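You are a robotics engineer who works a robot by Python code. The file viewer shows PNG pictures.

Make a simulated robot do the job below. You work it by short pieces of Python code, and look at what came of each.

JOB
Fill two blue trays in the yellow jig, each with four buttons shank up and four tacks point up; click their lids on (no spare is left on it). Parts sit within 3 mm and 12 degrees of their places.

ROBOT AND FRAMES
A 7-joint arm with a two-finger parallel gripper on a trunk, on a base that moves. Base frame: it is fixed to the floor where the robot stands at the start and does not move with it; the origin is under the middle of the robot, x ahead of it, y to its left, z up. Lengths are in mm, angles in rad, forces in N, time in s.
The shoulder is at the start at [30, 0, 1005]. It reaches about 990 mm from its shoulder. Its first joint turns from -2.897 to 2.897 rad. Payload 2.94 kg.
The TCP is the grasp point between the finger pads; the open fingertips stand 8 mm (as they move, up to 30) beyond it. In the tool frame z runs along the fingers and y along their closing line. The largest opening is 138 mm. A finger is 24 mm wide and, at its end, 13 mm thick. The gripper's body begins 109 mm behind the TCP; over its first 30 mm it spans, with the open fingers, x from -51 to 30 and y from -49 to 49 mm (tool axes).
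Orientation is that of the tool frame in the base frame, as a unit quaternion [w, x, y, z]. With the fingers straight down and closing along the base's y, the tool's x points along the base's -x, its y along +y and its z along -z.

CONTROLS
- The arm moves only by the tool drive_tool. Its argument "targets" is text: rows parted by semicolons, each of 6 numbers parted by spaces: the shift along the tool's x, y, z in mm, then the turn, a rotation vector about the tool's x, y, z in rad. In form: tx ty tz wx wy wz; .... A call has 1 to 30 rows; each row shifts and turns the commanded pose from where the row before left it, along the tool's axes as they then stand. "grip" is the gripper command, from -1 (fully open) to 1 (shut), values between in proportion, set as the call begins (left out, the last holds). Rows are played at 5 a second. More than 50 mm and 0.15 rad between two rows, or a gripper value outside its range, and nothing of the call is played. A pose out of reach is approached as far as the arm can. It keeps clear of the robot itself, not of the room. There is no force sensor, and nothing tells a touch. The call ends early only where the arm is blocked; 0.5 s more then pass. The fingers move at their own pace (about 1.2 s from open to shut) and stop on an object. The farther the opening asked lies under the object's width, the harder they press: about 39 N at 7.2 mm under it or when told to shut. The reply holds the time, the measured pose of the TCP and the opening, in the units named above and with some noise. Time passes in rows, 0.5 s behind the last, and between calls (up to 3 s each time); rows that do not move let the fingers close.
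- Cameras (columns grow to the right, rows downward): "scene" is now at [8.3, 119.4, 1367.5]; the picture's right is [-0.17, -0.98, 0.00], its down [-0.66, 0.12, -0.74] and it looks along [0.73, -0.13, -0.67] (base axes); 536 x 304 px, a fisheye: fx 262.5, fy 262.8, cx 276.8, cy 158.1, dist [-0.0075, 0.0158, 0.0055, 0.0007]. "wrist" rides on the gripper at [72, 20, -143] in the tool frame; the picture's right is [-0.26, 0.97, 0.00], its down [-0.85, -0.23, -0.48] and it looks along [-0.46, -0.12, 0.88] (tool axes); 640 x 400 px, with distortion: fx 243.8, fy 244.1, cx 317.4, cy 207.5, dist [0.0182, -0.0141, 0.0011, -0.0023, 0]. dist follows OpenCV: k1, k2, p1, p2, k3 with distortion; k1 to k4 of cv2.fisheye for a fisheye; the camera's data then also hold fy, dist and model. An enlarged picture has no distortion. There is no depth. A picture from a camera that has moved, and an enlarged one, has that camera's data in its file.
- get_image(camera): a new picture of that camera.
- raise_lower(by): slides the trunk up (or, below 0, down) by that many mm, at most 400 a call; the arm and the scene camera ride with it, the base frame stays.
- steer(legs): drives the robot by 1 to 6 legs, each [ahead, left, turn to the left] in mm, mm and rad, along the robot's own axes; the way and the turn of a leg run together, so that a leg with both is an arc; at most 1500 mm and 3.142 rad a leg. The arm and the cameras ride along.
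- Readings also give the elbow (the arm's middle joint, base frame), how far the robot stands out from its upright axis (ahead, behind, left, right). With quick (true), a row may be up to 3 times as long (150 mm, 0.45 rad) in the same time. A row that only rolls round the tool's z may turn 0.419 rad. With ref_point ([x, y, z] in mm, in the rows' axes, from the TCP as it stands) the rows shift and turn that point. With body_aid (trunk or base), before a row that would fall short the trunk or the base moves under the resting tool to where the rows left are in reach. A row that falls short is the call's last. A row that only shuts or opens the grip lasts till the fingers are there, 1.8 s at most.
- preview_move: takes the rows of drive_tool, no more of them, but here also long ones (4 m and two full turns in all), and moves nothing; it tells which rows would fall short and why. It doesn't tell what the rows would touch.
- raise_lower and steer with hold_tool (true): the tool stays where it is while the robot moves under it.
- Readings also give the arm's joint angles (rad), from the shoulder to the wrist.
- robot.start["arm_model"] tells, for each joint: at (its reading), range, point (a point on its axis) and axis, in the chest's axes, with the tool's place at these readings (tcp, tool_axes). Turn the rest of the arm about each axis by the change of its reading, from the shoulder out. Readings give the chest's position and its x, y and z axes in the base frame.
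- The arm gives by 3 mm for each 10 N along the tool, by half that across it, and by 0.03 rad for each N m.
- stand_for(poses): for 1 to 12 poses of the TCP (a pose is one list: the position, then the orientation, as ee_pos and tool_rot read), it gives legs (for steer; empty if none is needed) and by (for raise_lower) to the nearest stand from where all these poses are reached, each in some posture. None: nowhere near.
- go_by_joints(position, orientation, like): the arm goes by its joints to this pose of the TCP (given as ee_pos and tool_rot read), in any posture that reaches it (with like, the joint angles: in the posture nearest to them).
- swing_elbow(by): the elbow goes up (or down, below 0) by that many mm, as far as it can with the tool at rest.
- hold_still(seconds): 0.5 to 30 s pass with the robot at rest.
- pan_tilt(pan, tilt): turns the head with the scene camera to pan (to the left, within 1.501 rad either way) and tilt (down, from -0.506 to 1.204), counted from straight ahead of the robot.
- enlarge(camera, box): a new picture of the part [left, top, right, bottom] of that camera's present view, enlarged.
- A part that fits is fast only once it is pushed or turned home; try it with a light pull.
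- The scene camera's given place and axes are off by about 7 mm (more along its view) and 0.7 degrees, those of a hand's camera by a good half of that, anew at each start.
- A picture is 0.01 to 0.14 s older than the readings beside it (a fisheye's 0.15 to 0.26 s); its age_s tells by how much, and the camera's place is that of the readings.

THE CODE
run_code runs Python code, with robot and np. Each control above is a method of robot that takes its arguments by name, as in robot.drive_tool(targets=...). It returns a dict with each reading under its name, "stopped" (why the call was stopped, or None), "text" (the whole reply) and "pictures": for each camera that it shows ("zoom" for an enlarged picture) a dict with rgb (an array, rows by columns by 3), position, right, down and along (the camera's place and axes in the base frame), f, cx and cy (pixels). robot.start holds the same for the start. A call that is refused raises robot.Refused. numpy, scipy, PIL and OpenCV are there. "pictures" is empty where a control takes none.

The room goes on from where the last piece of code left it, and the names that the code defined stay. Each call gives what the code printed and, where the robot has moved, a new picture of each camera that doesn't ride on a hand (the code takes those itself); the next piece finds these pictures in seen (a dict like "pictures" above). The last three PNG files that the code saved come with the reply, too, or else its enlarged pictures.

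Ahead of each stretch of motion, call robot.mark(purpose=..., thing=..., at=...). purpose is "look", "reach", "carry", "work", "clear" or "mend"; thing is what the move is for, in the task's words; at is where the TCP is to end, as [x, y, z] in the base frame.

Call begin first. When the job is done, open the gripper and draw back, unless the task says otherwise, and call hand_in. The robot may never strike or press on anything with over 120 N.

Request:
begin()

```text
The code runs in /workdir/runs/start0.
clock: 0.0
ee_pos: [456.4, 139.1, 1062.7]
tool_rot: [0.0, -0.001, 1.0, -0.001]
finger_gap: 137.9
joint angles: [-0.304, 0.176, 0.014, 1.539, -0.002, 1.424, 0.318]
elbow: [123.6, 26.4, 1353.3]
trunk travel left (down, up): [-225.0, 229.0]
robot x, y, heading: [-2.3, -0.1, -0.004]
stands out: [507.0, 283.0, 283.0, 283.0]
chest position: [0.6, -0.4, 1005.7]
chest axes: [[1.0, 0.0, 0.0], [0.0, 1.0, 0.0], [0.0, 0.0, 1.0]]
head pan, tilt: [-0.175, 0.735]
at 0 s; pictures: scene
```

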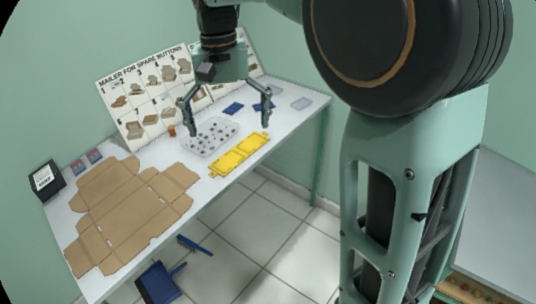

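```python
import json
s=robot.start
for k,v in s.items():
    if k!='pictures': print(k, v)
for c,p in s['pictures'].items():
    print(c,{k:(v if k!='rgb' else v.shape) for k,v in p.items()})
from PIL import Image
def save(p,name):
    Image.fromarray(np.asarray(p['rgb']).astype(np.uint8)).save(name)
r=robot.get_image(camera='wrist'); save(r['pictures']['wrist'],'w0.png')
print({k:(v if k!='rgb' else v.shape) for k,v in r['pictures']['wrist'].items()})
r=robot.enlarge(camera='scene',box=[160,70,330,190]); save(r['pictures']['zoom'],'z0.png')
print({k:(v if k!='rgb' else v.shape) for k,v in r['pictures']['zoom'].items()})
r=robot.enlarge(camera='scene',box=[80,20,270,160]); save(r['pictures']['zoom'],'z1.png')
```

```text
stopped None
text clock: 0.0
ee_pos: [456.4, 139.1, 1062.7]
tool_rot: [0.0, -0.001, 1.0, -0.001]
finger_gap: 137.9
joint angles: [-0.304, 0.176, 0.014, 1.539, -0.002, 1.424, 0.318]
elbow: [123.6, 26.4, 1353.3]
trunk travel left (down, up): [-225.0, 229.0]
robot x, y, heading: [-2.3, -0.1, -0.004]
stands out: [507.0, 283.0, 283.0, 283.0]
chest position: [0.6, -0.4, 1005.7]
chest axes: [[1.0, 0.0, 0.0], [0.0, 1.0, 0.0], [0.0, 0.0, 1.0]]
head pan, tilt: [-0.175, 0.735]
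clock 0.0
ee_pos [456.4, 139.1, 1062.7]
tool_rot [0.0, -0.001, 1.0, -0.001]
finger_gap 137.9
joint angles [-0.304, 0.176, 0.014, 1.539, -0.002, 1.424, 0.318]
elbow [123.6, 26.4, 1353.3]
trunk travel left (down, up) [-225.0, 229.0]
robot x, y, heading [-2.3, -0.1, -0.004]
stands out [507.0, 283.0, 283.0, 283.0]
chest position [0.6, -0.4, 1005.7]
chest axes [[1.0, 0.0, 0.0], [0.0, 1.0, 0.0], [0.0, 0.0, 1.0]]
head pan, tilt [-0.175, 0.735]
arm_model {'at': [-0.30299, 0.17698, 0.01449, 1.54025, -0.00262, 1.42436, 0.31765], 'range': [[-2.86234, 2.86234], [-1.46608, 2.05949], [-2.56563, 2.56563], [0.03491, 2.56563], [-2.86234, 2.86234], [-2.00713, 2.00713], [-3.00197, 3.00197]], 'point': [[30.0, 0.0, -140.0], [30.0, 0.0, 0.0], [48.2, 5.7, 106.3], [122.5, 29.4, 348.4], [232.5, 65.5, 365.9], [456.2, 139.0, 331.1], [456.2, 139.0, 261.1]], 'axis': [[0.0, 0.0, -1.0], [-0.2983, 0.9545, 0.0], [0.1681, 0.0525, 0.9844], [-0.3119, 0.9501, 0.0026], [0.9398, 0.309, -0.1458], [-0.3123, 0.95, 0.0], [0.0, 0.0, -1.0]], 'slides': [False, False, False, False, False, False, False], 'tcp': [456.2, 139.0, 59.1], 'tool_axes': [[-1.0, 0.0001, 0.0], [0.0001, 1.0, 0.0], [0.0, 0.0, -1.0]]}
scene {'position': array([   8.3,  119.4, 1367.5]), 'right': array([-0.1744, -0.9847,  0.    ]), 'down': array([-0.66  ,  0.1169, -0.7421]), 'along': array([ 0.7308, -0.1294, -0.6703]), 'f': 262.5, 'cx': 276.8, 'cy': 158.1, 'fy': 262.8, 'dist': array([-0.0075,  0.0158,  0.0055,  0.0007]), 'model': 'fisheye', 'age_s': 0.161, 'rgb': (304, 536, 3)}
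wrist {'position': array([ 384.1,  158.6, 1206.5]), 'right': array([ 2.615e-01,  9.652e-01, -4.000e-04]), 'down': array([ 0.8493, -0.2299,  0.4753]), 'along': array([ 0.4587, -0.1247, -0.8798]), 'f': 243.8, 'cx': 317.4, 'cy': 207.5, 'fy': 244.1, 'dist': array([ 0.0182, -0.0141,  0.0011, -0.0023,  0.    ]), 'model': 'radial', 'age_s': 0.023, 'rgb': (400, 640, 3)}
{'position': array([ 384.1,  158.6, 1206.5]), 'right': array([ 2.615e-01,  9.652e-01, -4.000e-04]), 'down': array([ 0.8493, -0.2299,  0.4753]), 'along': array([ 0.4587, -0.1247, -0.8798]), 'f': 243.8, 'cx': 317.4, 'cy': 207.5, 'fy': 244.1, 'dist': array([ 0.0182, -0.0141,  0.0011, -0.0023,  0.    ]), 'model': 'radial', 'age_s': 0.023, 'rgb': (400, 640, 3)}
{'position': array([   8.3,  119.4, 1367.5]), 'right': array([-0.1744, -0.9847,  0.    ]), 'down': array([-0.66  ,  0.1169, -0.7421]), 'along': array([ 0.7308, -0.1294, -0.6703]), 'f': 752.7, 'cx': 374.8, 'cy': 359.7, 'age_s': 0.161, 'rgb': (536, 536, 3)}
at 0 s; pictures: w0.png, z0.png, z1.png
```

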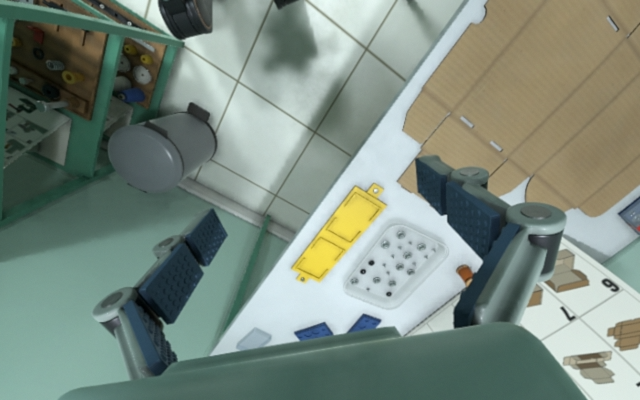

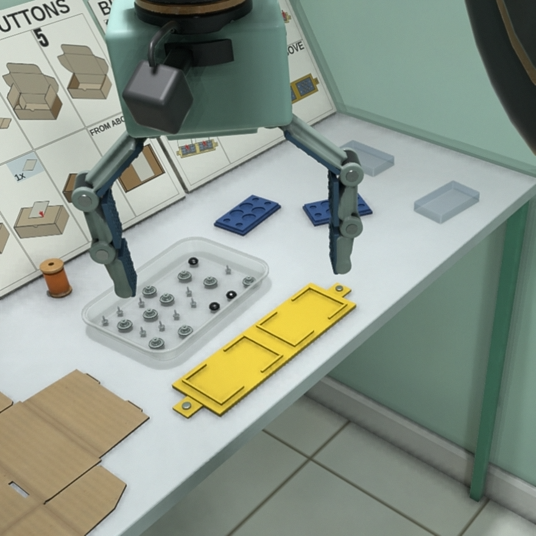

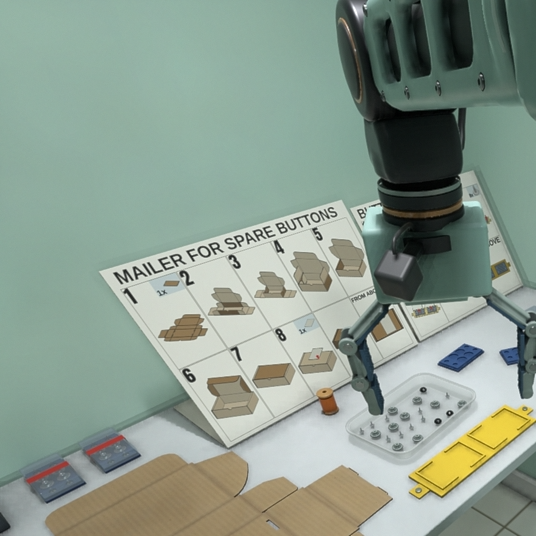

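```python
r=robot.enlarge(camera='wrist',box=[335,200,465,330]); save(r['pictures']['zoom'],'z0.png')
r=robot.enlarge(camera='wrist',box=[225,165,405,345]); save(r['pictures']['zoom'],'z1.png')
r=robot.enlarge(camera='scene',box=[200,25,320,135]); save(r['pictures']['zoom'],'z2.png')
```

```text
at 0 s; pictures: z0.png, z1.png, z2.png
```

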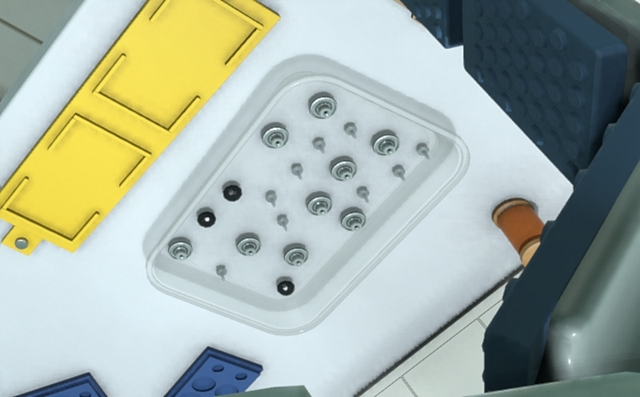

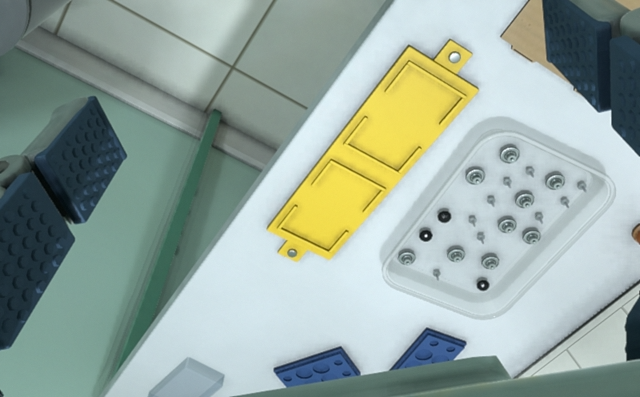

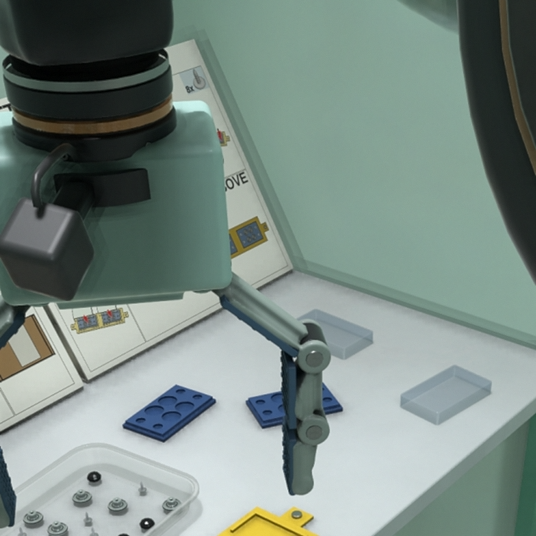

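```python
import cv2
from scipy.spatial.transform import Rotation as Rot
np.set_printoptions(precision=2,suppress=True,linewidth=160)
def camR(p): return np.array([p['right'],p['down'],p['along']],float).T
def Kof(p): return np.array([[p['f'],0,p['cx']],[0,p.get('fy',p['f']),p['cy']],[0,0,1.]])
def ray(p,uv):
    uv=np.array(uv,float).reshape(-1,1,2)
    m=p.get('model')
    if m=='fisheye': n=cv2.fisheye.undistortPoints(uv,Kof(p),np.array(p['dist'],float))
    elif m=='radial': n=cv2.undistortPoints(uv,Kof(p),np.array(p['dist'],float))
    else: n=cv2.undistortPoints(uv,Kof(p),None)
    n=n.reshape(-1,2); d=np.c_[n,np.ones(len(n))]@camR(p).T
    d/=np.linalg.norm(d,axis=1)[:,None]
    return d
def onz(p,uv,z):
    d=ray(p,uv); o=np.array(p['position'],float)
    out=o+d*((z-o[2])/d[:,2])[:,None]
    return out if np.ndim(uv)>1 else out[0]
def proj(p,X):
    one=np.ndim(X)==1
    X=np.array(X,float).reshape(-1,3); c=(X-np.array(p['position']))@camR(p)
    m=p.get('model')
    if m=='fisheye': u=cv2.fisheye.projectPoints(c.reshape(-1,1,3),np.zeros(3),np.zeros(3),Kof(p),np.array(p['dist'],float))[0]
    else: u=cv2.projectPoints(c.reshape(-1,1,3),np.zeros(3),np.zeros(3),Kof(p),np.array(p['dist'],float) if m=='radial' else None)[0]
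    u=u.reshape(-1,2)
    return u[0] if one else u
def tri(obs):
    A=np.zeros((3,3));b=np.zeros(3)
    for p,uv in obs:
        d=ray(p,uv)[0];M=np.eye(3)-np.outer(d,d);A+=M;b+=M@np.array(p['position'])
    X=np.linalg.solve(A,b)
    return X,[float(np.linalg.norm(np.cross(X-np.array(p['position']),ray(p,uv)[0]))) for p,uv in obs]
ZS=robot.enlarge(camera='scene',box=[160,70,330,190])['pictures']['zoom']
ZW=robot.enlarge(camera='wrist',box=[225,165,405,345])['pictures']['zoom']
save(ZS,'z0.png');save(ZW,'z1.png')
for a,b in [((186,406),(455,57)),((340,289),(292,253)),((194,261),(483,285)),((214,307),(444,216)),((231,295),(426,235))]:
    print(tri([(ZS,a),(ZW,b)]))
```

```text
(array([591.01, 216.24, 799.02]), [2.2204054775703335, 2.2204054775702855])
(array([745.9 ,  29.75, 817.02]), [3.2343042001623243, 3.234304200162479])
(array([859.42, 206.39, 800.64]), [3.9403570377746298, 3.9403570377745853])
(array([752.39, 181.8 , 803.44]), [4.130914752668763, 4.130914752668845])
(array([765.85, 160.52, 809.18]), [3.9234187690882907, 3.9234187690882583])
at 0 s; pictures: z0.png, z1.png
```

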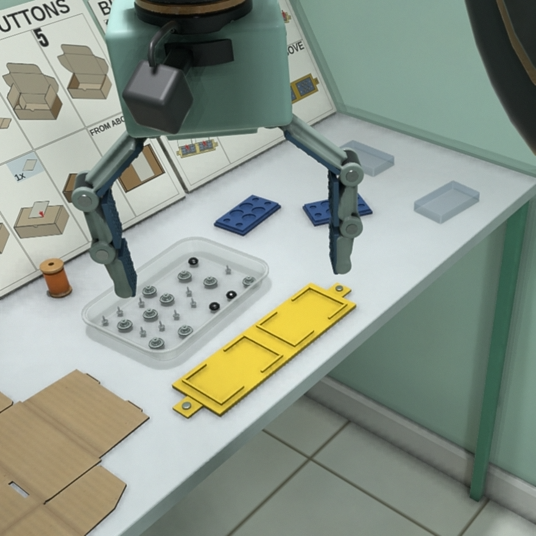

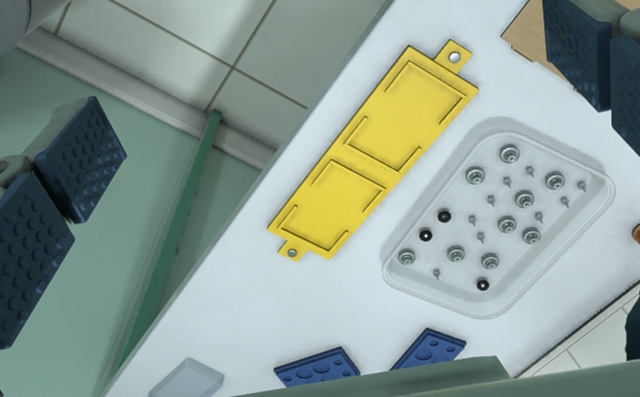

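```python
pts={'edgeA':(120,533),'edgeB':(530,178),'edgeC':(330,375),'bolt1':(186,406),'bolt2':(340,289),'tray1':(247,214),'tray2':(337,208),'lid1':(365,158),'lid2':(447,202),'spool':(60,292),'bowl':(176,305),'cardL':(188,190),'cardR':(335,112)}
for k,v in pts.items(): print(k,onz(ZS,v,800))
for k,v in {'edgeA':(105,395),'edgeB':(390,2),'bolt1':(455,57),'bolt2':(292,253),'tray1':(430,350),'tray2':(315,372),'lid2':(186,383),'bowl':(497,218)}.items(): print('w',k,onz(ZW,v,800))
S0=robot.get_image(camera='scene')['pictures']['scene']
im=Image.fromarray(S0['rgb']).resize((1608,912),Image.LANCZOS); im.save('s.png')
for v in [(315,205),(88,300),(40,205),(331,96)]: print(onz(S0,v,800),onz(S0,v,0))
```

```text
edgeA [438.65 275.15 800.  ]
edgeB [ 995.23 -297.31  800.  ]
edgeC [610.89  62.75 800.  ]
bolt1 [590.07 218.31 800.  ]
bolt2 [765.03  29.77 800.  ]
tray1 [965.36 135.74 800.  ]
tray2 [959.24   6.6  800.  ]
lid1 [1103.64  -58.64  800.  ]
lid2 [ 947.87 -154.36  800.  ]
spool [819.84 375.07 800.  ]
bowl [767.73 231.89 800.  ]
cardL [1049.54  219.39  800.  ]
cardR [1283.2   -34.84  800.  ]
w edgeA [ 929.81 -267.89  800.  ]
w edgeB [530.29 171.86 800.  ]
w bolt1 [590.57 213.87 800.  ]
w bolt2 [764.66  20.95 800.  ]
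w tray1 [950.37 130.48 800.  ]
w tray2 [954.21  -7.85 800.  ]
w lid2 [ 933.77 -163.28  800.  ]
w bowl [772.69 227.47 800.  ]
[420.61 -59.69 800.  ] [1001.85 -312.14    0.  ]
[199.29 553.45 800.  ] [ 468.52 1165.33    0.  ]
[529.4  880.11 800.  ] [1263.99 1952.47    0.  ]
[1000.8  -308.26  800.  ] [2399.92 -911.13    0.  ]
at 0 s; pictures: s.png
```

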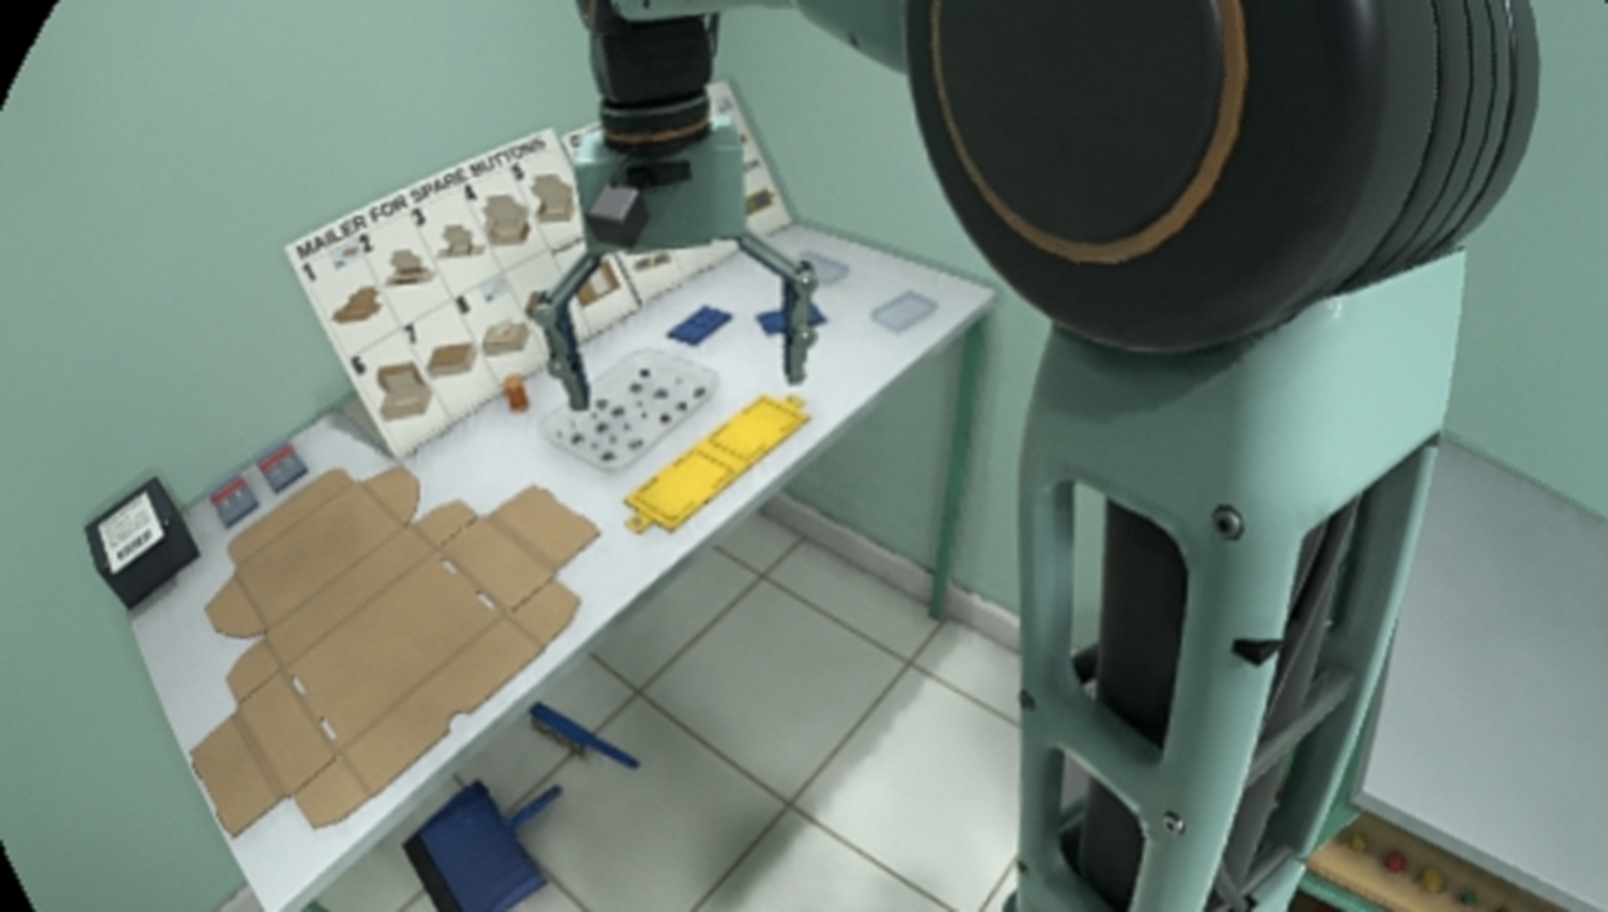

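```python
W0=robot.get_image(camera='wrist')['pictures']['wrist']
Image.fromarray(W0['rgb']).resize((1280,800),Image.LANCZOS).save('w.png')
th=0.772
U=np.array([np.cos(th),np.sin(th),0]);V=np.array([-np.sin(th),np.cos(th),0])
def uv(X): return np.array([X@U,X@V,X[2]])
for n,v,z in [('binpedal',(199,112),0),('binfoot',(215,145),0),('bintop',(148,157),300),('bintop',(148,157),400),('leg',(267,216),0),('skirt',(185,190),0),('shelf foot',(160,108),0),('shelfcorner',(183,42),800),('shelfcorner',(183,42),0),('wheel',(185,30),0)]:
    X=onz(W0,v,z);print(n,X,uv(X))
for n,v,z in [('bench corner',(452,266),800),('bench corner',(452,266),700),('bench back',(482,146),800),('pan',(160,290),0),('brush',(210,255),0)]:
    X=onz(S0,v,z);print(n,X,uv(X))
def Rdown(yaw):
    return Rot.from_euler('z',yaw).as_matrix()@np.diag([-1.,1,-1])
def quat(R):
    q=Rot.from_matrix(R).as_quat(); return [float(q[3]),float(q[0]),float(q[1]),float(q[2])]
poses=[[x,y,z]+quat(Rdown(th)) for x,y,z in [(1103,-58,810),(947,-154,810),(960,135,810),(770,230,810),(630,170,810),(1103,-58,900)]]
print(robot.stand_for(poses=poses)['text'])
```

```text
binpedal [ 386.55 -408.27    0.  ] [  -7.82 -562.18    0.  ]
binfoot [ 544.34 -406.71    0.  ] [ 106.32 -671.13    0.  ]
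bintop [ 480.64 -529.05  300.  ] [ -24.66 -714.36  300.  ]
bintop [ 469.99 -453.19  400.  ] [  20.62 -652.57  400.  ]
leg [ 991.03 -305.09    0.  ] [ 497.27 -909.92    0.  ]
skirt [ 723.5  -671.27    0.  ] [  50.15 -985.67    0.  ]
shelf foot [ 325.02 -571.33    0.  ] [-165.66 -636.09    0.  ]
shelfcorner [297.14  -9.6  800.  ] [ 206.21 -214.15  800.  ]
shelfcorner [ 126.01 -340.61    0.  ] [-147.31 -331.95    0.  ]
wheel [  91.85 -312.23    0.  ] [-151.99 -287.79    0.  ]
bench corner [ 137.4  -364.67  800.  ] [-155.93 -357.14  800.  ]
bench corner [ 160.15 -449.96  700.  ] [-199.13 -434.12  700.  ]
bench back [ 548.33 -885.73  800.  ] [ -224.97 -1017.14   800.  ]
pan [538.8  683.33   0.  ] [862.73 113.77   0.  ]
brush [741.82 383.15   0.  ] [ 798.8  -242.94    0.  ]
legs: [[675.0, -75.0, 0.0], [0.0, 0.0, 0.262]]
by: -200.0
at 0 s; pictures: scene, w.png
```

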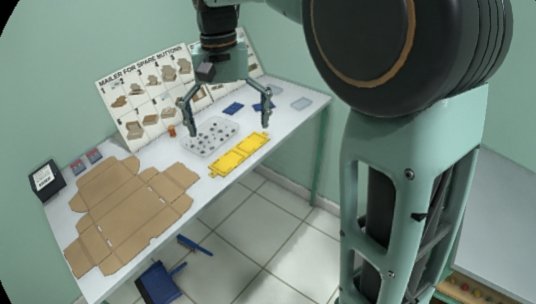

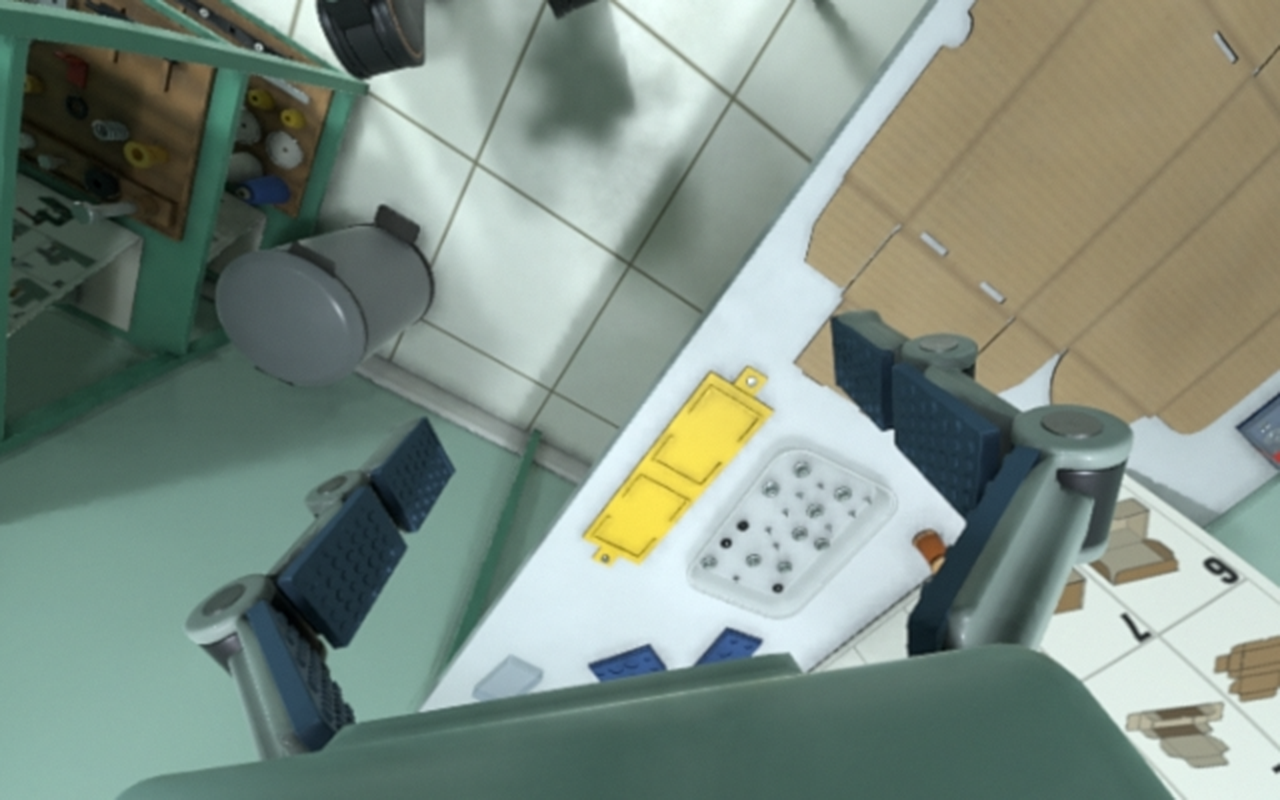

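```python
Z=robot.enlarge(camera='wrist',box=[90,0,330,200])['pictures']['zoom']; save(Z,'z0.png')
am=robot.start['arm_model']
q0=np.array(am['at']);PT=np.array(am['point']);AX=np.array(am['axis']);AX/=np.linalg.norm(AX,axis=1)[:,None];RNG=np.array(am['range'])
T0=np.array(am['tcp']);RT0=np.array(am['tool_axes']).T
def fk(q,full=False):
    R=np.eye(3);t=np.zeros(3);ps=[]
    for i in range(7):
        ps.append(R@PT[i]+t)
        Ri=Rot.from_rotvec(AX[i]*(q[i]-q0[i])).as_matrix()
        t=t+R@(PT[i]-Ri@PT[i]);R=R@Ri
    return (R@T0+t,R@RT0,ps) if full else (R@T0+t,R@RT0)
for q in [[0,0,0,0,0,0,0],[0,1.4,0,.2,0,1.54,0],[0,1.1,0,.6,0,1.44,0]]:
    print(fk(q,True))
for z in (250,300,350,400):
    print(z,[uv(onz(W0,v,z))[:2] for v in [(108,147),(183,172),(135,124),(158,192)]])
print([uv(onz(W0,v,0))[:2] for v in [(208,122),(216,143),(208,160),(199,112)]])
for P in [(1103,-58,810),(947,-154,810),(630,170,810)]:
    print(P,robot.stand_for(poses=[list(P)+quat(Rdown(th))])['text'])
```

```text
(array([ 30.09,  -0.04, 982.05]), array([[ 1.,  0.,  0.],
       [-0.,  1., -0.],
       [-0.,  0.,  1.]]), [array([  30.,    0., -140.]), array([30.,  0.,  0.]), array([ 30.06,   0.01, 108.  ]), array([ 64.21,  -0.03, 360.05]), array([ 30.  ,   0.  , 472.03]), array([ 30.08,  -0.04, 710.05]), array([ 30.08,  -0.04, 780.05])])
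(array([ 741.9 ,   -0.09, -220.62]), array([[-1.,  0.,  0.],
       [ 0.,  1.,  0.],
       [-0.,  0., -1.]]), [array([  30.,    0., -140.]), array([30.,  0.,  0.]), array([136.44,   0.  ,  18.3 ]), array([390.62,  -0.06,  27.49]), array([503.55,  -0.04,  58.4 ]), array([741.47,  -0.1 ,  51.38]), array([741.58,  -0.09, -18.62])])
(array([ 718.3 ,   -0.07, -150.42]), array([[-1.,  0.,  0.],
       [ 0.,  1.,  0.],
       [-0.,  0., -1.]]), [array([  30.,    0., -140.]), array([30.,  0.,  0.]), array([126.27,   0.  ,  48.93]), array([366.39,  -0.05, 132.83]), array([481.85,  -0.03, 152.32]), array([717.88,  -0.09, 121.58]), array([717.99,  -0.08,  51.58])])
250 [array([-189.91, -783.13]), array([  89.39, -737.37]), array([-117.47, -640.24]), array([  23.98, -880.89])]
300 [array([-159.81, -750.26]), array([ 104.88, -706.89]), array([ -91.16, -614.84]), array([  42.89, -842.9 ])]
350 [array([-129.71, -717.39]), array([ 120.38, -676.41]), array([ -64.85, -589.44]), array([  61.81, -804.92])]
400 [array([ -99.62, -684.52]), array([ 135.88, -645.93]), array([ -38.54, -564.03]), array([  80.73, -766.94])]
[array([  41.94, -583.84]), array([ 107.22, -659.22]), array([ 101.58, -762.14]), array([  -7.82, -562.18])]
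(1103, -58, 810) legs: [[600.0, -75.0, 0.0]]
by: -200.0
(947, -154, 810) legs: [[375.0, 0.0, 0.0]]
by: 0.0
(630, 170, 810) legs: [[75.0, 0.0, 0.0]]
by: 0.0
at 0 s; pictures: scene, z0.png
```

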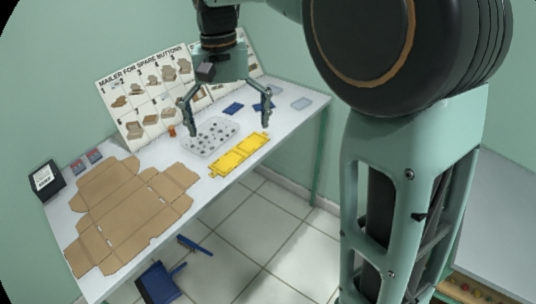

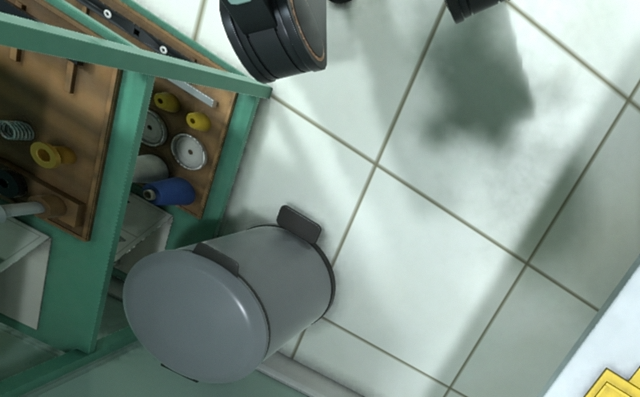

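```python
def Rq(q): return Rot.from_quat([q[1],q[2],q[3],q[0]]).as_matrix()
P=np.array(robot.start['ee_pos']);R=Rq(robot.start['tool_rot'])
for x in (600,650,700,730):
  for z in (810,900):
    d=R.T@(np.array([x,0,z])-P)
    r=robot.preview_move(targets=' '.join('%.2f'%a for a in list(d)+[0,0,-0.5]))
    print(x,z,r['text'])
for v in [(185,30),(200,25),(165,10),(268,3),(285,3)]:
    print(onz(W0,v,50),onz(W0,v,150))
```

```text
600 810 every row is in reach
600 900 every row is in reach
650 810 every row is in reach
650 900 every row is in reach
700 810 every row is in reach
700 900 every row is in reach
730 810 every row is in reach
730 900 would fall short: row 1 (row 1: the arm is stretched; short by 6.0 mm and 0.017 rad; the last pose is in reach with the trunk moved by 50.0 mm; with body_aid the robot looks for a place from which the rows are in reach)
[ 103.96 -292.72   50.  ] [ 128.18 -253.69  150.  ]
[ 104.83 -229.55   50.  ] [ 128.98 -195.98  150.  ]
[  28.59 -333.64   50.  ] [  59.33 -291.08  150.  ]
[110.13  44.58  50.  ] [133.82  54.44 150.  ]
[126.42 105.23  50.  ] [148.71 109.85 150.  ]
at 0 s; pictures: scene
```

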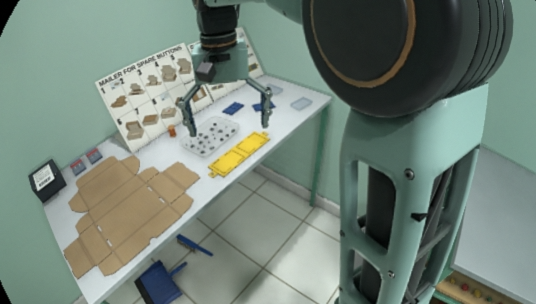

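```python
def show(r):
    print({k:r[k] for k in ('clock','ee_pos','tool_rot','finger_gap','stopped') if k in r})
goal=230*U-385*V
tcp_end=goal+456*U+139*V; tcp_end[2]=1063
robot.mark(purpose='reach',thing='blue trays and yellow jig on the table',at=[float(a) for a in tcp_end])
r=robot.steer(legs=[[230,-20,0.776]])
print(r['text'])
x,y,h=r['robot x, y, heading']; print(uv(np.array([x,y,0])))
```

```text
clock: 2.5
ee_pos: [439.6, 484.7, 1064.5]
tool_rot: [0.0, -0.379, 0.925, -0.001]
finger_gap: 137.9
joint angles: [-0.304, 0.178, 0.014, 1.539, -0.003, 1.424, 0.318]
elbow: [281.0, 170.7, 1355.0]
trunk travel left (down, up): [-225.0, 229.0]
robot x, y, heading: [212.4, 63.6, 0.777]
stands out: [507.0, 283.0, 283.0, 283.0]
chest position: [213.4, 66.6, 1004.8]
chest axes: [[0.7122, 0.7019, 0.0002], [-0.7019, 0.7122, 0.0], [-0.0001, -0.0001, 1.0]]
head pan, tilt: [-0.175, 0.735]
[ 196.55 -102.59    0.  ]
at 2 s; pictures: scene
```

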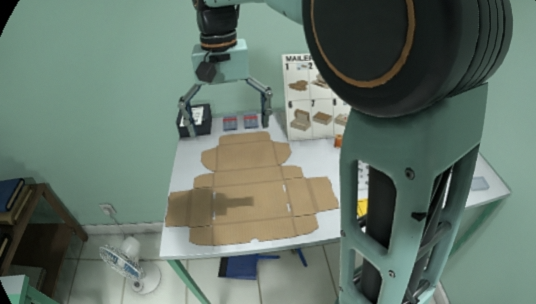

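```python
d=goal[:2]-np.array([x,y]); a=d@[np.cos(h),np.sin(h)]; l=d@[-np.sin(h),np.cos(h)]
r=robot.steer(legs=[[float(a),float(l),0]])
print(r['text'])
x,y,h=r['robot x, y, heading']; print(uv(np.array([x,y,0])))
W1=robot.get_image(camera='wrist')['pictures']['wrist']; save(W1,'w1.png')
```

```text
clock: 9.0
ee_pos: [599.0, 358.5, 1063.6]
tool_rot: [0.0, -0.381, 0.925, 0.0]
finger_gap: 137.9
joint angles: [-0.304, 0.176, 0.014, 1.539, -0.003, 1.424, 0.318]
elbow: [440.2, 45.6, 1351.5]
trunk travel left (down, up): [-225.0, 229.0]
robot x, y, heading: [369.0, -61.9, 0.781]
stands out: [507.0, 283.0, 283.0, 283.0]
chest position: [372.3, -62.2, 1005.2]
chest axes: [[0.7091, 0.7051, 0.0], [-0.7051, 0.7091, 0.0], [0.0, 0.0, 1.0]]
head pan, tilt: [-0.175, 0.735]
stopped in leg 1: the robot was blocked (the scanner: something stands in the base's way); the commanded pose is now the measured one
[ 221.22 -301.76    0.  ]
at 9 s; pictures: scene, w1.png
```

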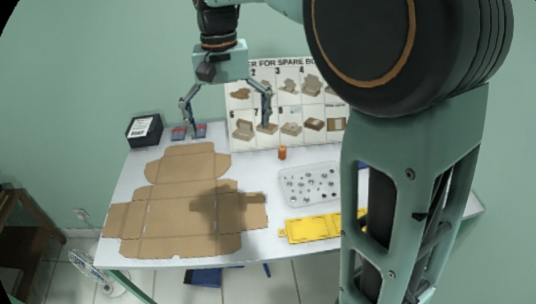

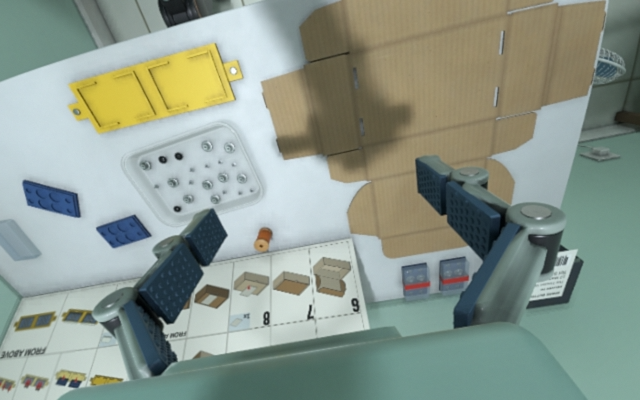

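```python
def zoom(cam,box,name=None,rot=False):
    Z=robot.enlarge(camera=cam,box=[int(b) for b in box])['pictures']['zoom']
    if name:
        im=Image.fromarray(Z['rgb'])
        if rot: im=im.rotate(180)
        im.save(name)
    return Z
Za=zoom('wrist',[0,290,170,400],'z0.png',True)
Zb=zoom('wrist',[0,150,180,290],'z1.png')
Zc=zoom('wrist',[60,30,280,230],'z2.png')
```

```text
at 9 s; pictures: z0.png, z1.png, z2.png
```

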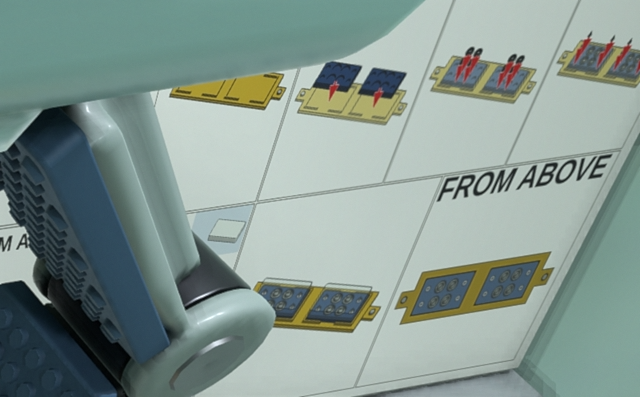

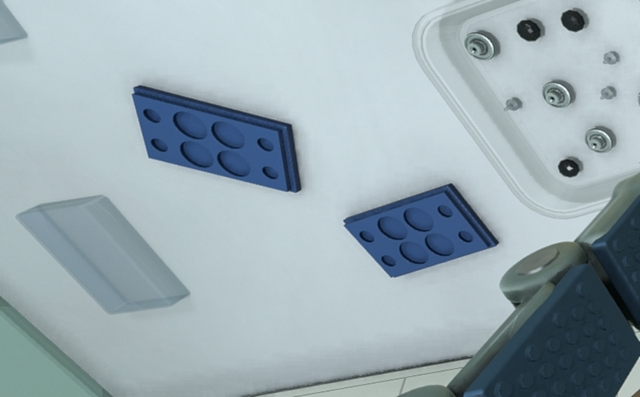

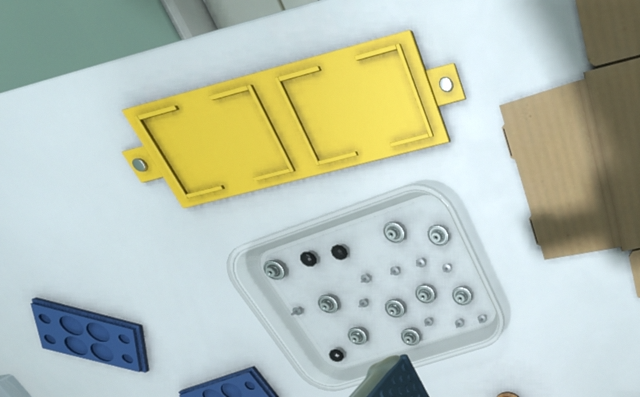

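```python
zoom('wrist',[0,305,106,371],'z0.png',True)
zoom('wrist',[0,345,106,400],'z1.png',True)
Zd=zoom('wrist',[120,120,260,225],'z2.png')
for n,a,b in [('bolt1',(446,84),(455,57)),('bolt2',(139,164),(292,253)),('blk',(336,355),(483,285)),('blk',(339,252),(444,216)),('blk',(308,259),(426,235))]:
    X,e=tri([(Zc,a),(ZW,b)]);print(n,X,uv(X),e)
for n,v in [('lid1',(100,255)),('t2',(215,138)),('t1',(420,230))]:
    X=onz(Zb,v,806);print(n,X,uv(X))
for v in [(0,92),(280,12)]:
    X=onz(Zc,v,800);print('edge',X,uv(X))
```

```text
bolt1 [587.09 213.6  805.57] [ 569.65 -256.49  805.57] [0.7773285242932205, 0.7773285242930976]
bolt2 [757.54  23.89 806.11] [ 559.46 -511.32  806.11] [1.1887525409656678, 1.1887525409656563]
blk [851.04 202.24 807.55] [ 750.86 -448.75  807.55] [0.9633158342352156, 0.9633158342349174]
blk [750.96 178.14 805.24] [ 662.34 -396.21  805.24] [0.8178605959268096, 0.8178605959266699]
blk [769.51 157.12 806.25] [ 660.96 -424.21  806.25] [0.6593320135442249, 0.6593320135443087]
lid1 [1087.36  -69.77  806.  ] [ 730.44 -808.5   806.  ]
t2 [942.33  -2.54 806.  ] [ 673.42 -659.16  806.  ]
t1 [952.15 125.2  806.  ] [ 769.57 -574.48  806.  ]
edge [755.65 -73.66 800.  ] [ 490.06 -579.9   800.  ]
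edge [602.65  97.05 800.  ] [ 499.51 -350.86  800.  ]
at 9 s; pictures: z0.png, z1.png, z2.png
```

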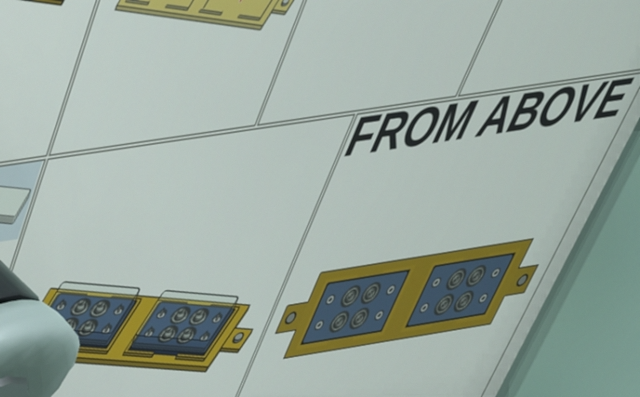

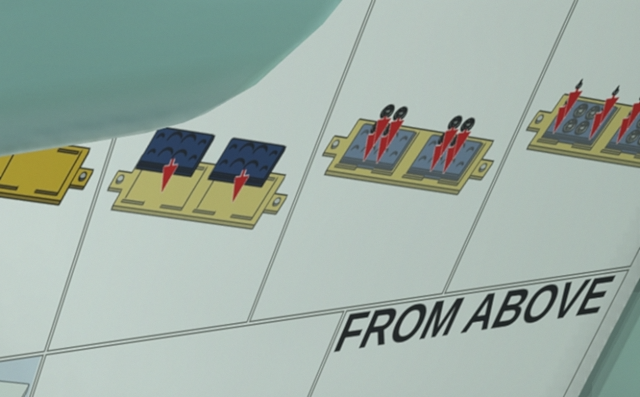

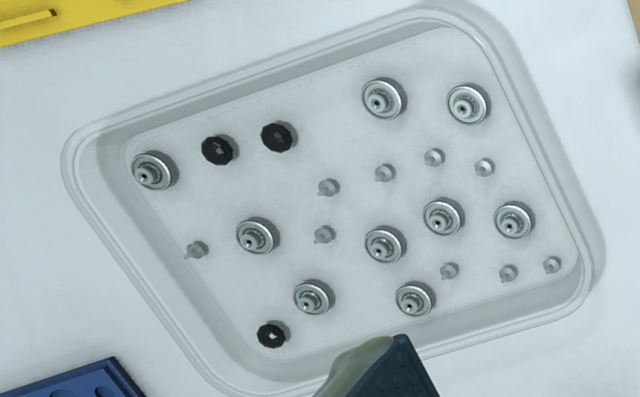

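```python
goal=207*U-345*V
d=goal[:2]-np.array([x,y]); a=d@[np.cos(h),np.sin(h)]; l=d@[-np.sin(h),np.cos(h)]
tcp_end=np.array(r['ee_pos'])+np.r_[d,0]
robot.mark(purpose='reach',thing='blue trays and yellow jig on the table',at=[float(a_) for a_ in tcp_end])
r=robot.steer(legs=[[float(a),float(l),0]])
print(r['text'])
x,y,h=r['robot x, y, heading']; print(uv(np.array([x,y,0])))
W2=robot.get_image(camera='wrist')['pictures']['wrist']; save(W2,'w1.png')
Zf1=zoom('wrist',[140,190,246,290],'z0.png')
Zf2=zoom('wrist',[400,140,506,240],'z1.png')
```

```text
clock: 10.7
ee_pos: [599.0, 358.5, 1063.6]
tool_rot: [0.0, -0.381, 0.925, 0.0]
finger_gap: 137.9
joint angles: [-0.304, 0.176, 0.014, 1.539, -0.002, 1.424, 0.318]
elbow: [440.2, 45.6, 1351.5]
trunk travel left (down, up): [-225.0, 229.0]
robot x, y, heading: [369.0, -61.9, 0.781]
stands out: [507.0, 283.0, 283.0, 283.0]
chest position: [372.3, -62.2, 1005.2]
chest axes: [[0.7091, 0.7051, 0.0], [-0.7051, 0.7091, 0.0], [0.0, 0.0, 1.0]]
head pan, tilt: [-0.175, 0.735]
stopped in leg 1: the robot was blocked (the scanner: something stands in the base's way); the commanded pose is now the measured one
[ 221.22 -301.76    0.  ]
at 11 s; pictures: scene, w1.png, z0.png, z1.png
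```

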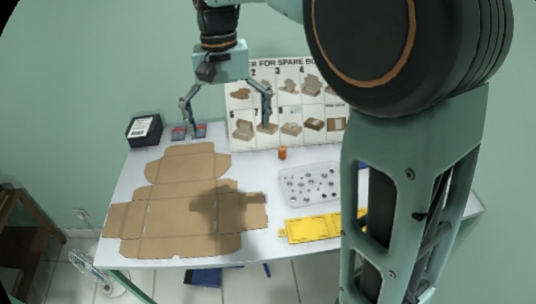

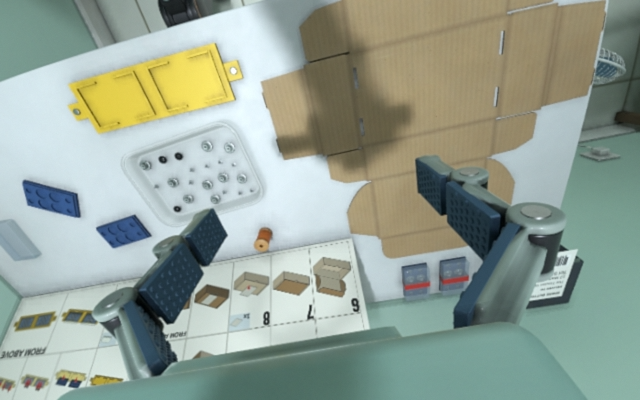

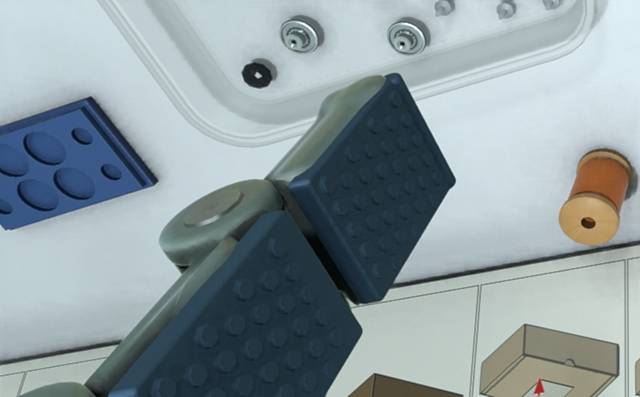

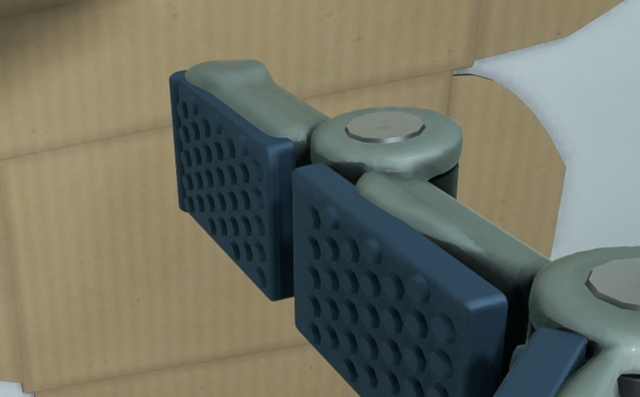

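```python
st=r
P=np.array(r['ee_pos']);R=Rq(r['tool_rot'])
for tgt in [(1087,-70,830),(1087,-70,870),(1095,-70,830)]:
    d=R.T@(np.array(tgt)-P)
    print(tgt,robot.preview_move(targets=' '.join('%.2f'%a for a in list(d)+[0,0,0]))['text'])
# camera in tool frame
for W,s_ in ((W0,robot.start),(W2,r)):
    Rt=Rq(s_['tool_rot']);print(Rt.T@(W['position']-np.array(s_['ee_pos']))); print(np.array2string(Rt.T@camR(W),precision=4))
def intool(p,s_):
    Rt=Rq(s_['tool_rot']);q=dict(p);q['position']=Rt.T@(p['position']-np.array(s_['ee_pos']))
    for k in('right','down','along'): q[k]=Rt.T@p[k]
    return q
def onplane(p,uv_,ax,val):
    d=ray(p,uv_)[0];o=np.array(p['position'],float);return o+d*(val-o[ax])/d[ax]
A=intool(Zf1,r);B=intool(Zf2,r)
for v in [(397,74),(454,184),(305,183),(374,303)]: print('L',onplane(A,v,1,-69))
for v in [(170,76),(179,210),(277,147),(273,300)]: print('R',onplane(B,v,1,69))
```

```text
(1087, -70, 830) every row is in reach
(1087, -70, 870) every row is in reach
(1095, -70, 830) every row is in reach
[  72.26   19.36 -143.84]
[[-0.2634 -0.8488 -0.4585]
 [ 0.9647 -0.2325 -0.1239]
 [-0.0015 -0.4748  0.88  ]]
[  73.83   20.57 -142.6 ]
[[-0.2623 -0.849  -0.4588]
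 [ 0.965  -0.2308 -0.1249]
 [ 0.0002 -0.4755  0.8797]]
L [ 15.38 -69.     3.64]
L [ -7.81 -69.     2.92]
L [ 16.22 -69.   -29.83]
L [ -5.51 -69.   -31.04]
R [11.66 69.   10.38]
R [-13.68  69.    11.52]
R [ 14.57  69.   -28.31]
R [-10.14  69.   -25.57]
at 11 s; pictures: scene
```

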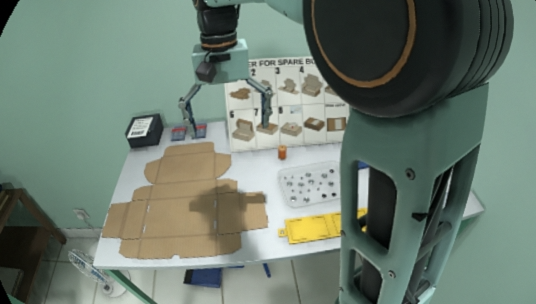

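```python
for W in (W0,W1,W2): print(W['position'],np.array2string(camR(W).T,precision=4))
for i in range(3):
    g=robot.get_image(camera='wrist'); print({k:v for k,v in g.items() if k not in('pictures',)}, g['pictures']['wrist']['position'])
print(S0['position'],seen['scene']['position'])
q=np.array(r['joint angles']);p_,R_=fk(q);C=np.array(r['chest axes']).T;print(C@p_+r['chest position'])
```

```text
[ 384.1  158.6 1206.5] [[ 0.2615  0.9652 -0.0004]
 [ 0.8493 -0.2299  0.4753]
 [ 0.4587 -0.1247 -0.8798]]
[ 532.1  321.1 1206.2] [[-0.4934  0.8698 -0.0002]
 [ 0.7652  0.4341  0.4755]
 [ 0.4137  0.2345 -0.8797]]
[ 532.1  321.1 1206.2] [[-0.4934  0.8698 -0.0002]
 [ 0.7652  0.4341  0.4755]
 [ 0.4137  0.2345 -0.8797]]
{'stopped': None, 'text': 'taken', 'taken': ''} [ 532.1  321.1 1206.2]
{'stopped': None, 'text': 'taken', 'taken': ''} [ 532.1  321.1 1206.2]
{'stopped': None, 'text': 'taken', 'taken': ''} [ 532.1  321.1 1206.2]
[   8.3  119.4 1367.5] [ 294.1   28.5 1367.5]
[ 597.6   358.57 1065.18]
at 11 s; pictures: none, as the robot has not moved
```

```python
PCT=np.array([72.,20,-143])
RCT=np.array([[-0.2622,-0.8490,-0.4587],[0.9650,-0.2307,-0.1246],[0.0,-0.4754,0.8798]])
u_,_,vt=np.linalg.svd(RCT);RCT=u_@vt
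def ortho(M):
    u_,_,vt=np.linalg.svd(M);return u_@vt
def toolpose(p):
    R=ortho(camR(p))@RCT.T
    return np.array(p['position'],float)-R@PCT,R
def yawof(R): return float(np.arctan2(-R[1,0],-R[0,0]))
def tiltof(R): return np.array([R[0,2],R[1,2]])
def now():
    return toolpose(robot.get_image(camera='wrist')['pictures']['wrist'])
print(now())
def quadinfo(p,c,z):
    X=onz(p,c,z);e=np.roll(X,-1,0)-X
    print('c',X.mean(0),uv(X.mean(0)),'len',np.linalg.norm(e,axis=1),'ang',np.arctan2(e[:,1],e[:,0]))
quadinfo(Zb,[(132,93),(276,128),(288,191),(148,158)],808)
quadinfo(Zb,[(345,223),(441,191),(488,246),(391,278)],808)
quadinfo(Zc,[(141,121),(248,90),(291,170),(188,195)],805)
quadinfo(Zc,[(282,80),(398,48),(428,135),(321,160)],805)
print(onz(Zc,[(178,108),(212,97),(320,68),(358,57)],806))
quadinfo(Zb,[(17,214),(104,195),(190,294),(110,314)],808)
```

```text
(array([ 597.34,  357.59, 1063.21]), array([[-0.71, -0.7 ,  0.  ],
       [-0.7 ,  0.71, -0.  ],
       [-0.  , -0.  , -1.  ]]))
c [945.69  -2.38 808.  ] [ 675.94 -661.39  808.  ] len [82.07 48.97 83.98 48.55] ang [ 1.79  0.22 -1.36 -2.96]
c [956.09 124.59 808.  ] [ 771.96 -577.67  808.  ] len [79.82 48.06 84.27 49.22] ang [ 2.41  0.88 -0.71 -2.36]
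c [712.75  75.38 805.  ] [ 563.28 -443.18  805.  ] len [90.23 57.01 91.01 55.31] ang [ 2.32  0.76 -0.84 -2.39]
c [633.64 161.93 805.  ] [ 566.97 -325.99  805.  ] len [90.52 57.23 88.45 55.76] ang [ 2.31  0.71 -0.85 -2.39]
[[699.35  46.76 806.  ]
 [679.23  67.62 806.  ]
 [621.49 132.2  806.  ]
 [601.37 154.03 806.  ]]
c [1083.65  -63.65  808.  ] [ 732.05 -801.53  808.  ] len [70.36 85.64 72.4  89.18] ang [ 2.3   0.67 -0.79 -2.49]
at 11 s; pictures: none, as the robot has not moved
```

```python
from scipy.spatial.transform import Slerp
CMD={'P':None,'R':None}
CMD['P'],CMD['R']=now()
LOG=[]
def gripfor(gap): return float(np.clip(1-2*gap/138.,-1,1))
def plan(wps,blend=25.,ease=True):
    # wps: list of (P,R,vmax per row)
    Ps=[CMD['P']]+[np.array(w[0],float) for w in wps];Rs=[CMD['R']]+[w[1] for w in wps];vs=[w[2] for w in wps]
    n=len(wps);L=[max(np.linalg.norm(Ps[i+1]-Ps[i]),1e-6) for i in range(n)]
    rv=[Rot.from_matrix(Rs[i].T@Rs[i+1]).as_rotvec() for i in range(n)]
    def lin(i,f): return Ps[i]+f*(Ps[i+1]-Ps[i])
    bl=[0]+[min(blend if np.isscalar(blend) else blend[i],0.5*L[i],0.5*L[i+1]) for i in range(n-1)]+[0]
    D=[]
    for i in range(n):
        for f in np.linspace(0,1,80,endpoint=(i==n-1)):
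            p=lin(i,f);s=f*L[i]
            if bl[i]>0 and s<bl[i]:
                t=0.5+0.5*s/bl[i];a=lin(i-1,1-bl[i]/L[i-1]);c=lin(i,bl[i]/L[i]);p=(1-t)**2*a+2*t*(1-t)*Ps[i]+t*t*c
            elif bl[i+1]>0 and L[i]-s<bl[i+1]:
                t=0.5-0.5*(L[i]-s)/bl[i+1];a=lin(i,1-bl[i+1]/L[i]);c=lin(i+1,bl[i+1]/L[i+1]);p=(1-t)**2*a+2*t*(1-t)*Ps[i+1]+t*t*c
            D.append((p,Rs[i]@Rot.from_rotvec(rv[i]*f).as_matrix(),vs[i]))
    Pd=np.array([d[0] for d in D]);Rd=Rot.from_matrix(np.array([d[1] for d in D]))
    dl=np.linalg.norm(np.diff(Pd,axis=0),axis=1);da=(Rd[:-1].inv()*Rd[1:]).magnitude()
    c=np.r_[0,np.cumsum(np.maximum(np.maximum(dl/np.array([d[2] for d in D[:-1]]),da/0.14),1e-9))]
    T=c[-1]
    N=int(np.ceil(T+(1.2 if ease and T>1 else 0)))
    N=max(N,1);w=np.ones(N)
    if ease and N>=3: w[0]=0.55;w[-1]=0.4
    s=np.cumsum(w)/w.sum()*T
    sl=Slerp(c,Rd)
    return [(np.array([np.interp(a,c,Pd[:,k]) for k in range(3)]),sl(min(a,T)).as_matrix()) for a in s]
def rows_of(seq):
    P,R=CMD['P'],CMD['R'];out=[]
    for p,r_ in seq:
        out.append(' '.join(['%.3f'%a for a in R.T@(p-P)]+['%.5f'%a for a in Rot.from_matrix(R.T@r_).as_rotvec()]));P,R=p,r_
    return out
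def play(seq,grip=None,pad=0,**kw):
    rows=rows_of(seq)+['0 0 0 0 0 0']*pad
    assert len(rows)<=30,len(rows)
    a=dict(targets='; '.join(rows),**kw)
    if grip is not None: a['grip']=grip
    r=robot.drive_tool(**a)
    P,R=now()
    if r['stopped']:
        print('STOPPED',r['text']);CMD['P'],CMD['R']=P,R
    elif seq: CMD['P'],CMD['R']=seq[-1]
    e=Rot.from_matrix(R@CMD['R'].T).as_rotvec()
    LOG.append(dict(r=r,P=P,R=R,cP=CMD['P'].copy(),cR=CMD['R'].copy()))
    print('t',r['clock'],'n',len(rows),'P',P,'err',P-CMD['P'],'rot err mrad',e*1000,'ee-P',np.array(r['ee_pos'])-P,'gap',r['finger_gap'])
    return r
def move(wps,grip=None,blend=25.,pad=0,**kw): return play(plan(wps,blend),grip,pad,**kw)
def mark(purpose,thing,at): robot.mark(purpose=purpose,thing=thing,at=[float(a) for a in at])
def wz(X,half,name=None):
    # enlarge the wrist view around world point X, half = half width in px
    W=robot.get_image(camera='wrist')['pictures']['wrist'];c=proj(W,X)
    hh=half*0.625
    cx=np.clip(c[0],half,640-half);cy=np.clip(c[1],hh,400-hh)
    return zoom('wrist',[round(cx-half),round(cy-hh),round(cx+half),round(cy+hh)],name)
def wimg(name=None):
    W=robot.get_image(camera='wrist')['pictures']['wrist']
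    if name: save(W,name)
    return W
mark('reach','first blue tray',[956,125,832])
r=move([((750,225,945),Rdown(0.05),45)],grip=gripfor(72))
print(r['text'])
W3=wimg('w.png')
B3=wz((770,228,805),85,'z0.png')
J3=wz((673,119,805),150,'z1.png')
```

```text
t 12.7 n 7 P [750.19 221.8  942.95] err [ 0.19 -3.2  -2.05] rot err mrad [-1.96  2.46  2.16] ee-P [0.51 1.2  1.05] gap 71.8
clock: 12.7
ee_pos: [750.7, 223.0, 944.0]
tool_rot: [-0.001, -0.027, 1.0, 0.0]
finger_gap: 71.8
joint angles: [-0.045, 0.241, -0.222, 1.813, 0.059, 1.096, 0.532]
elbow: [476.4, 42.3, 1346.4]
joints allow a turn about the tool's z of: [2.618, -3.665]
trunk travel left (down, up): [-225.0, 229.0]
robot x, y, heading: [369.0, -61.9, 0.781]
stands out: [523.0, 283.0, 283.0, 283.0]
chest position: [372.3, -62.2, 1005.2]
chest axes: [[0.7091, 0.7051, 0.0], [-0.7051, 0.7091, 0.0], [0.0, 0.0, 1.0]]
head pan, tilt: [-0.175, 0.735]
at 13 s; pictures: scene, w.png, z0.png, z1.png
```

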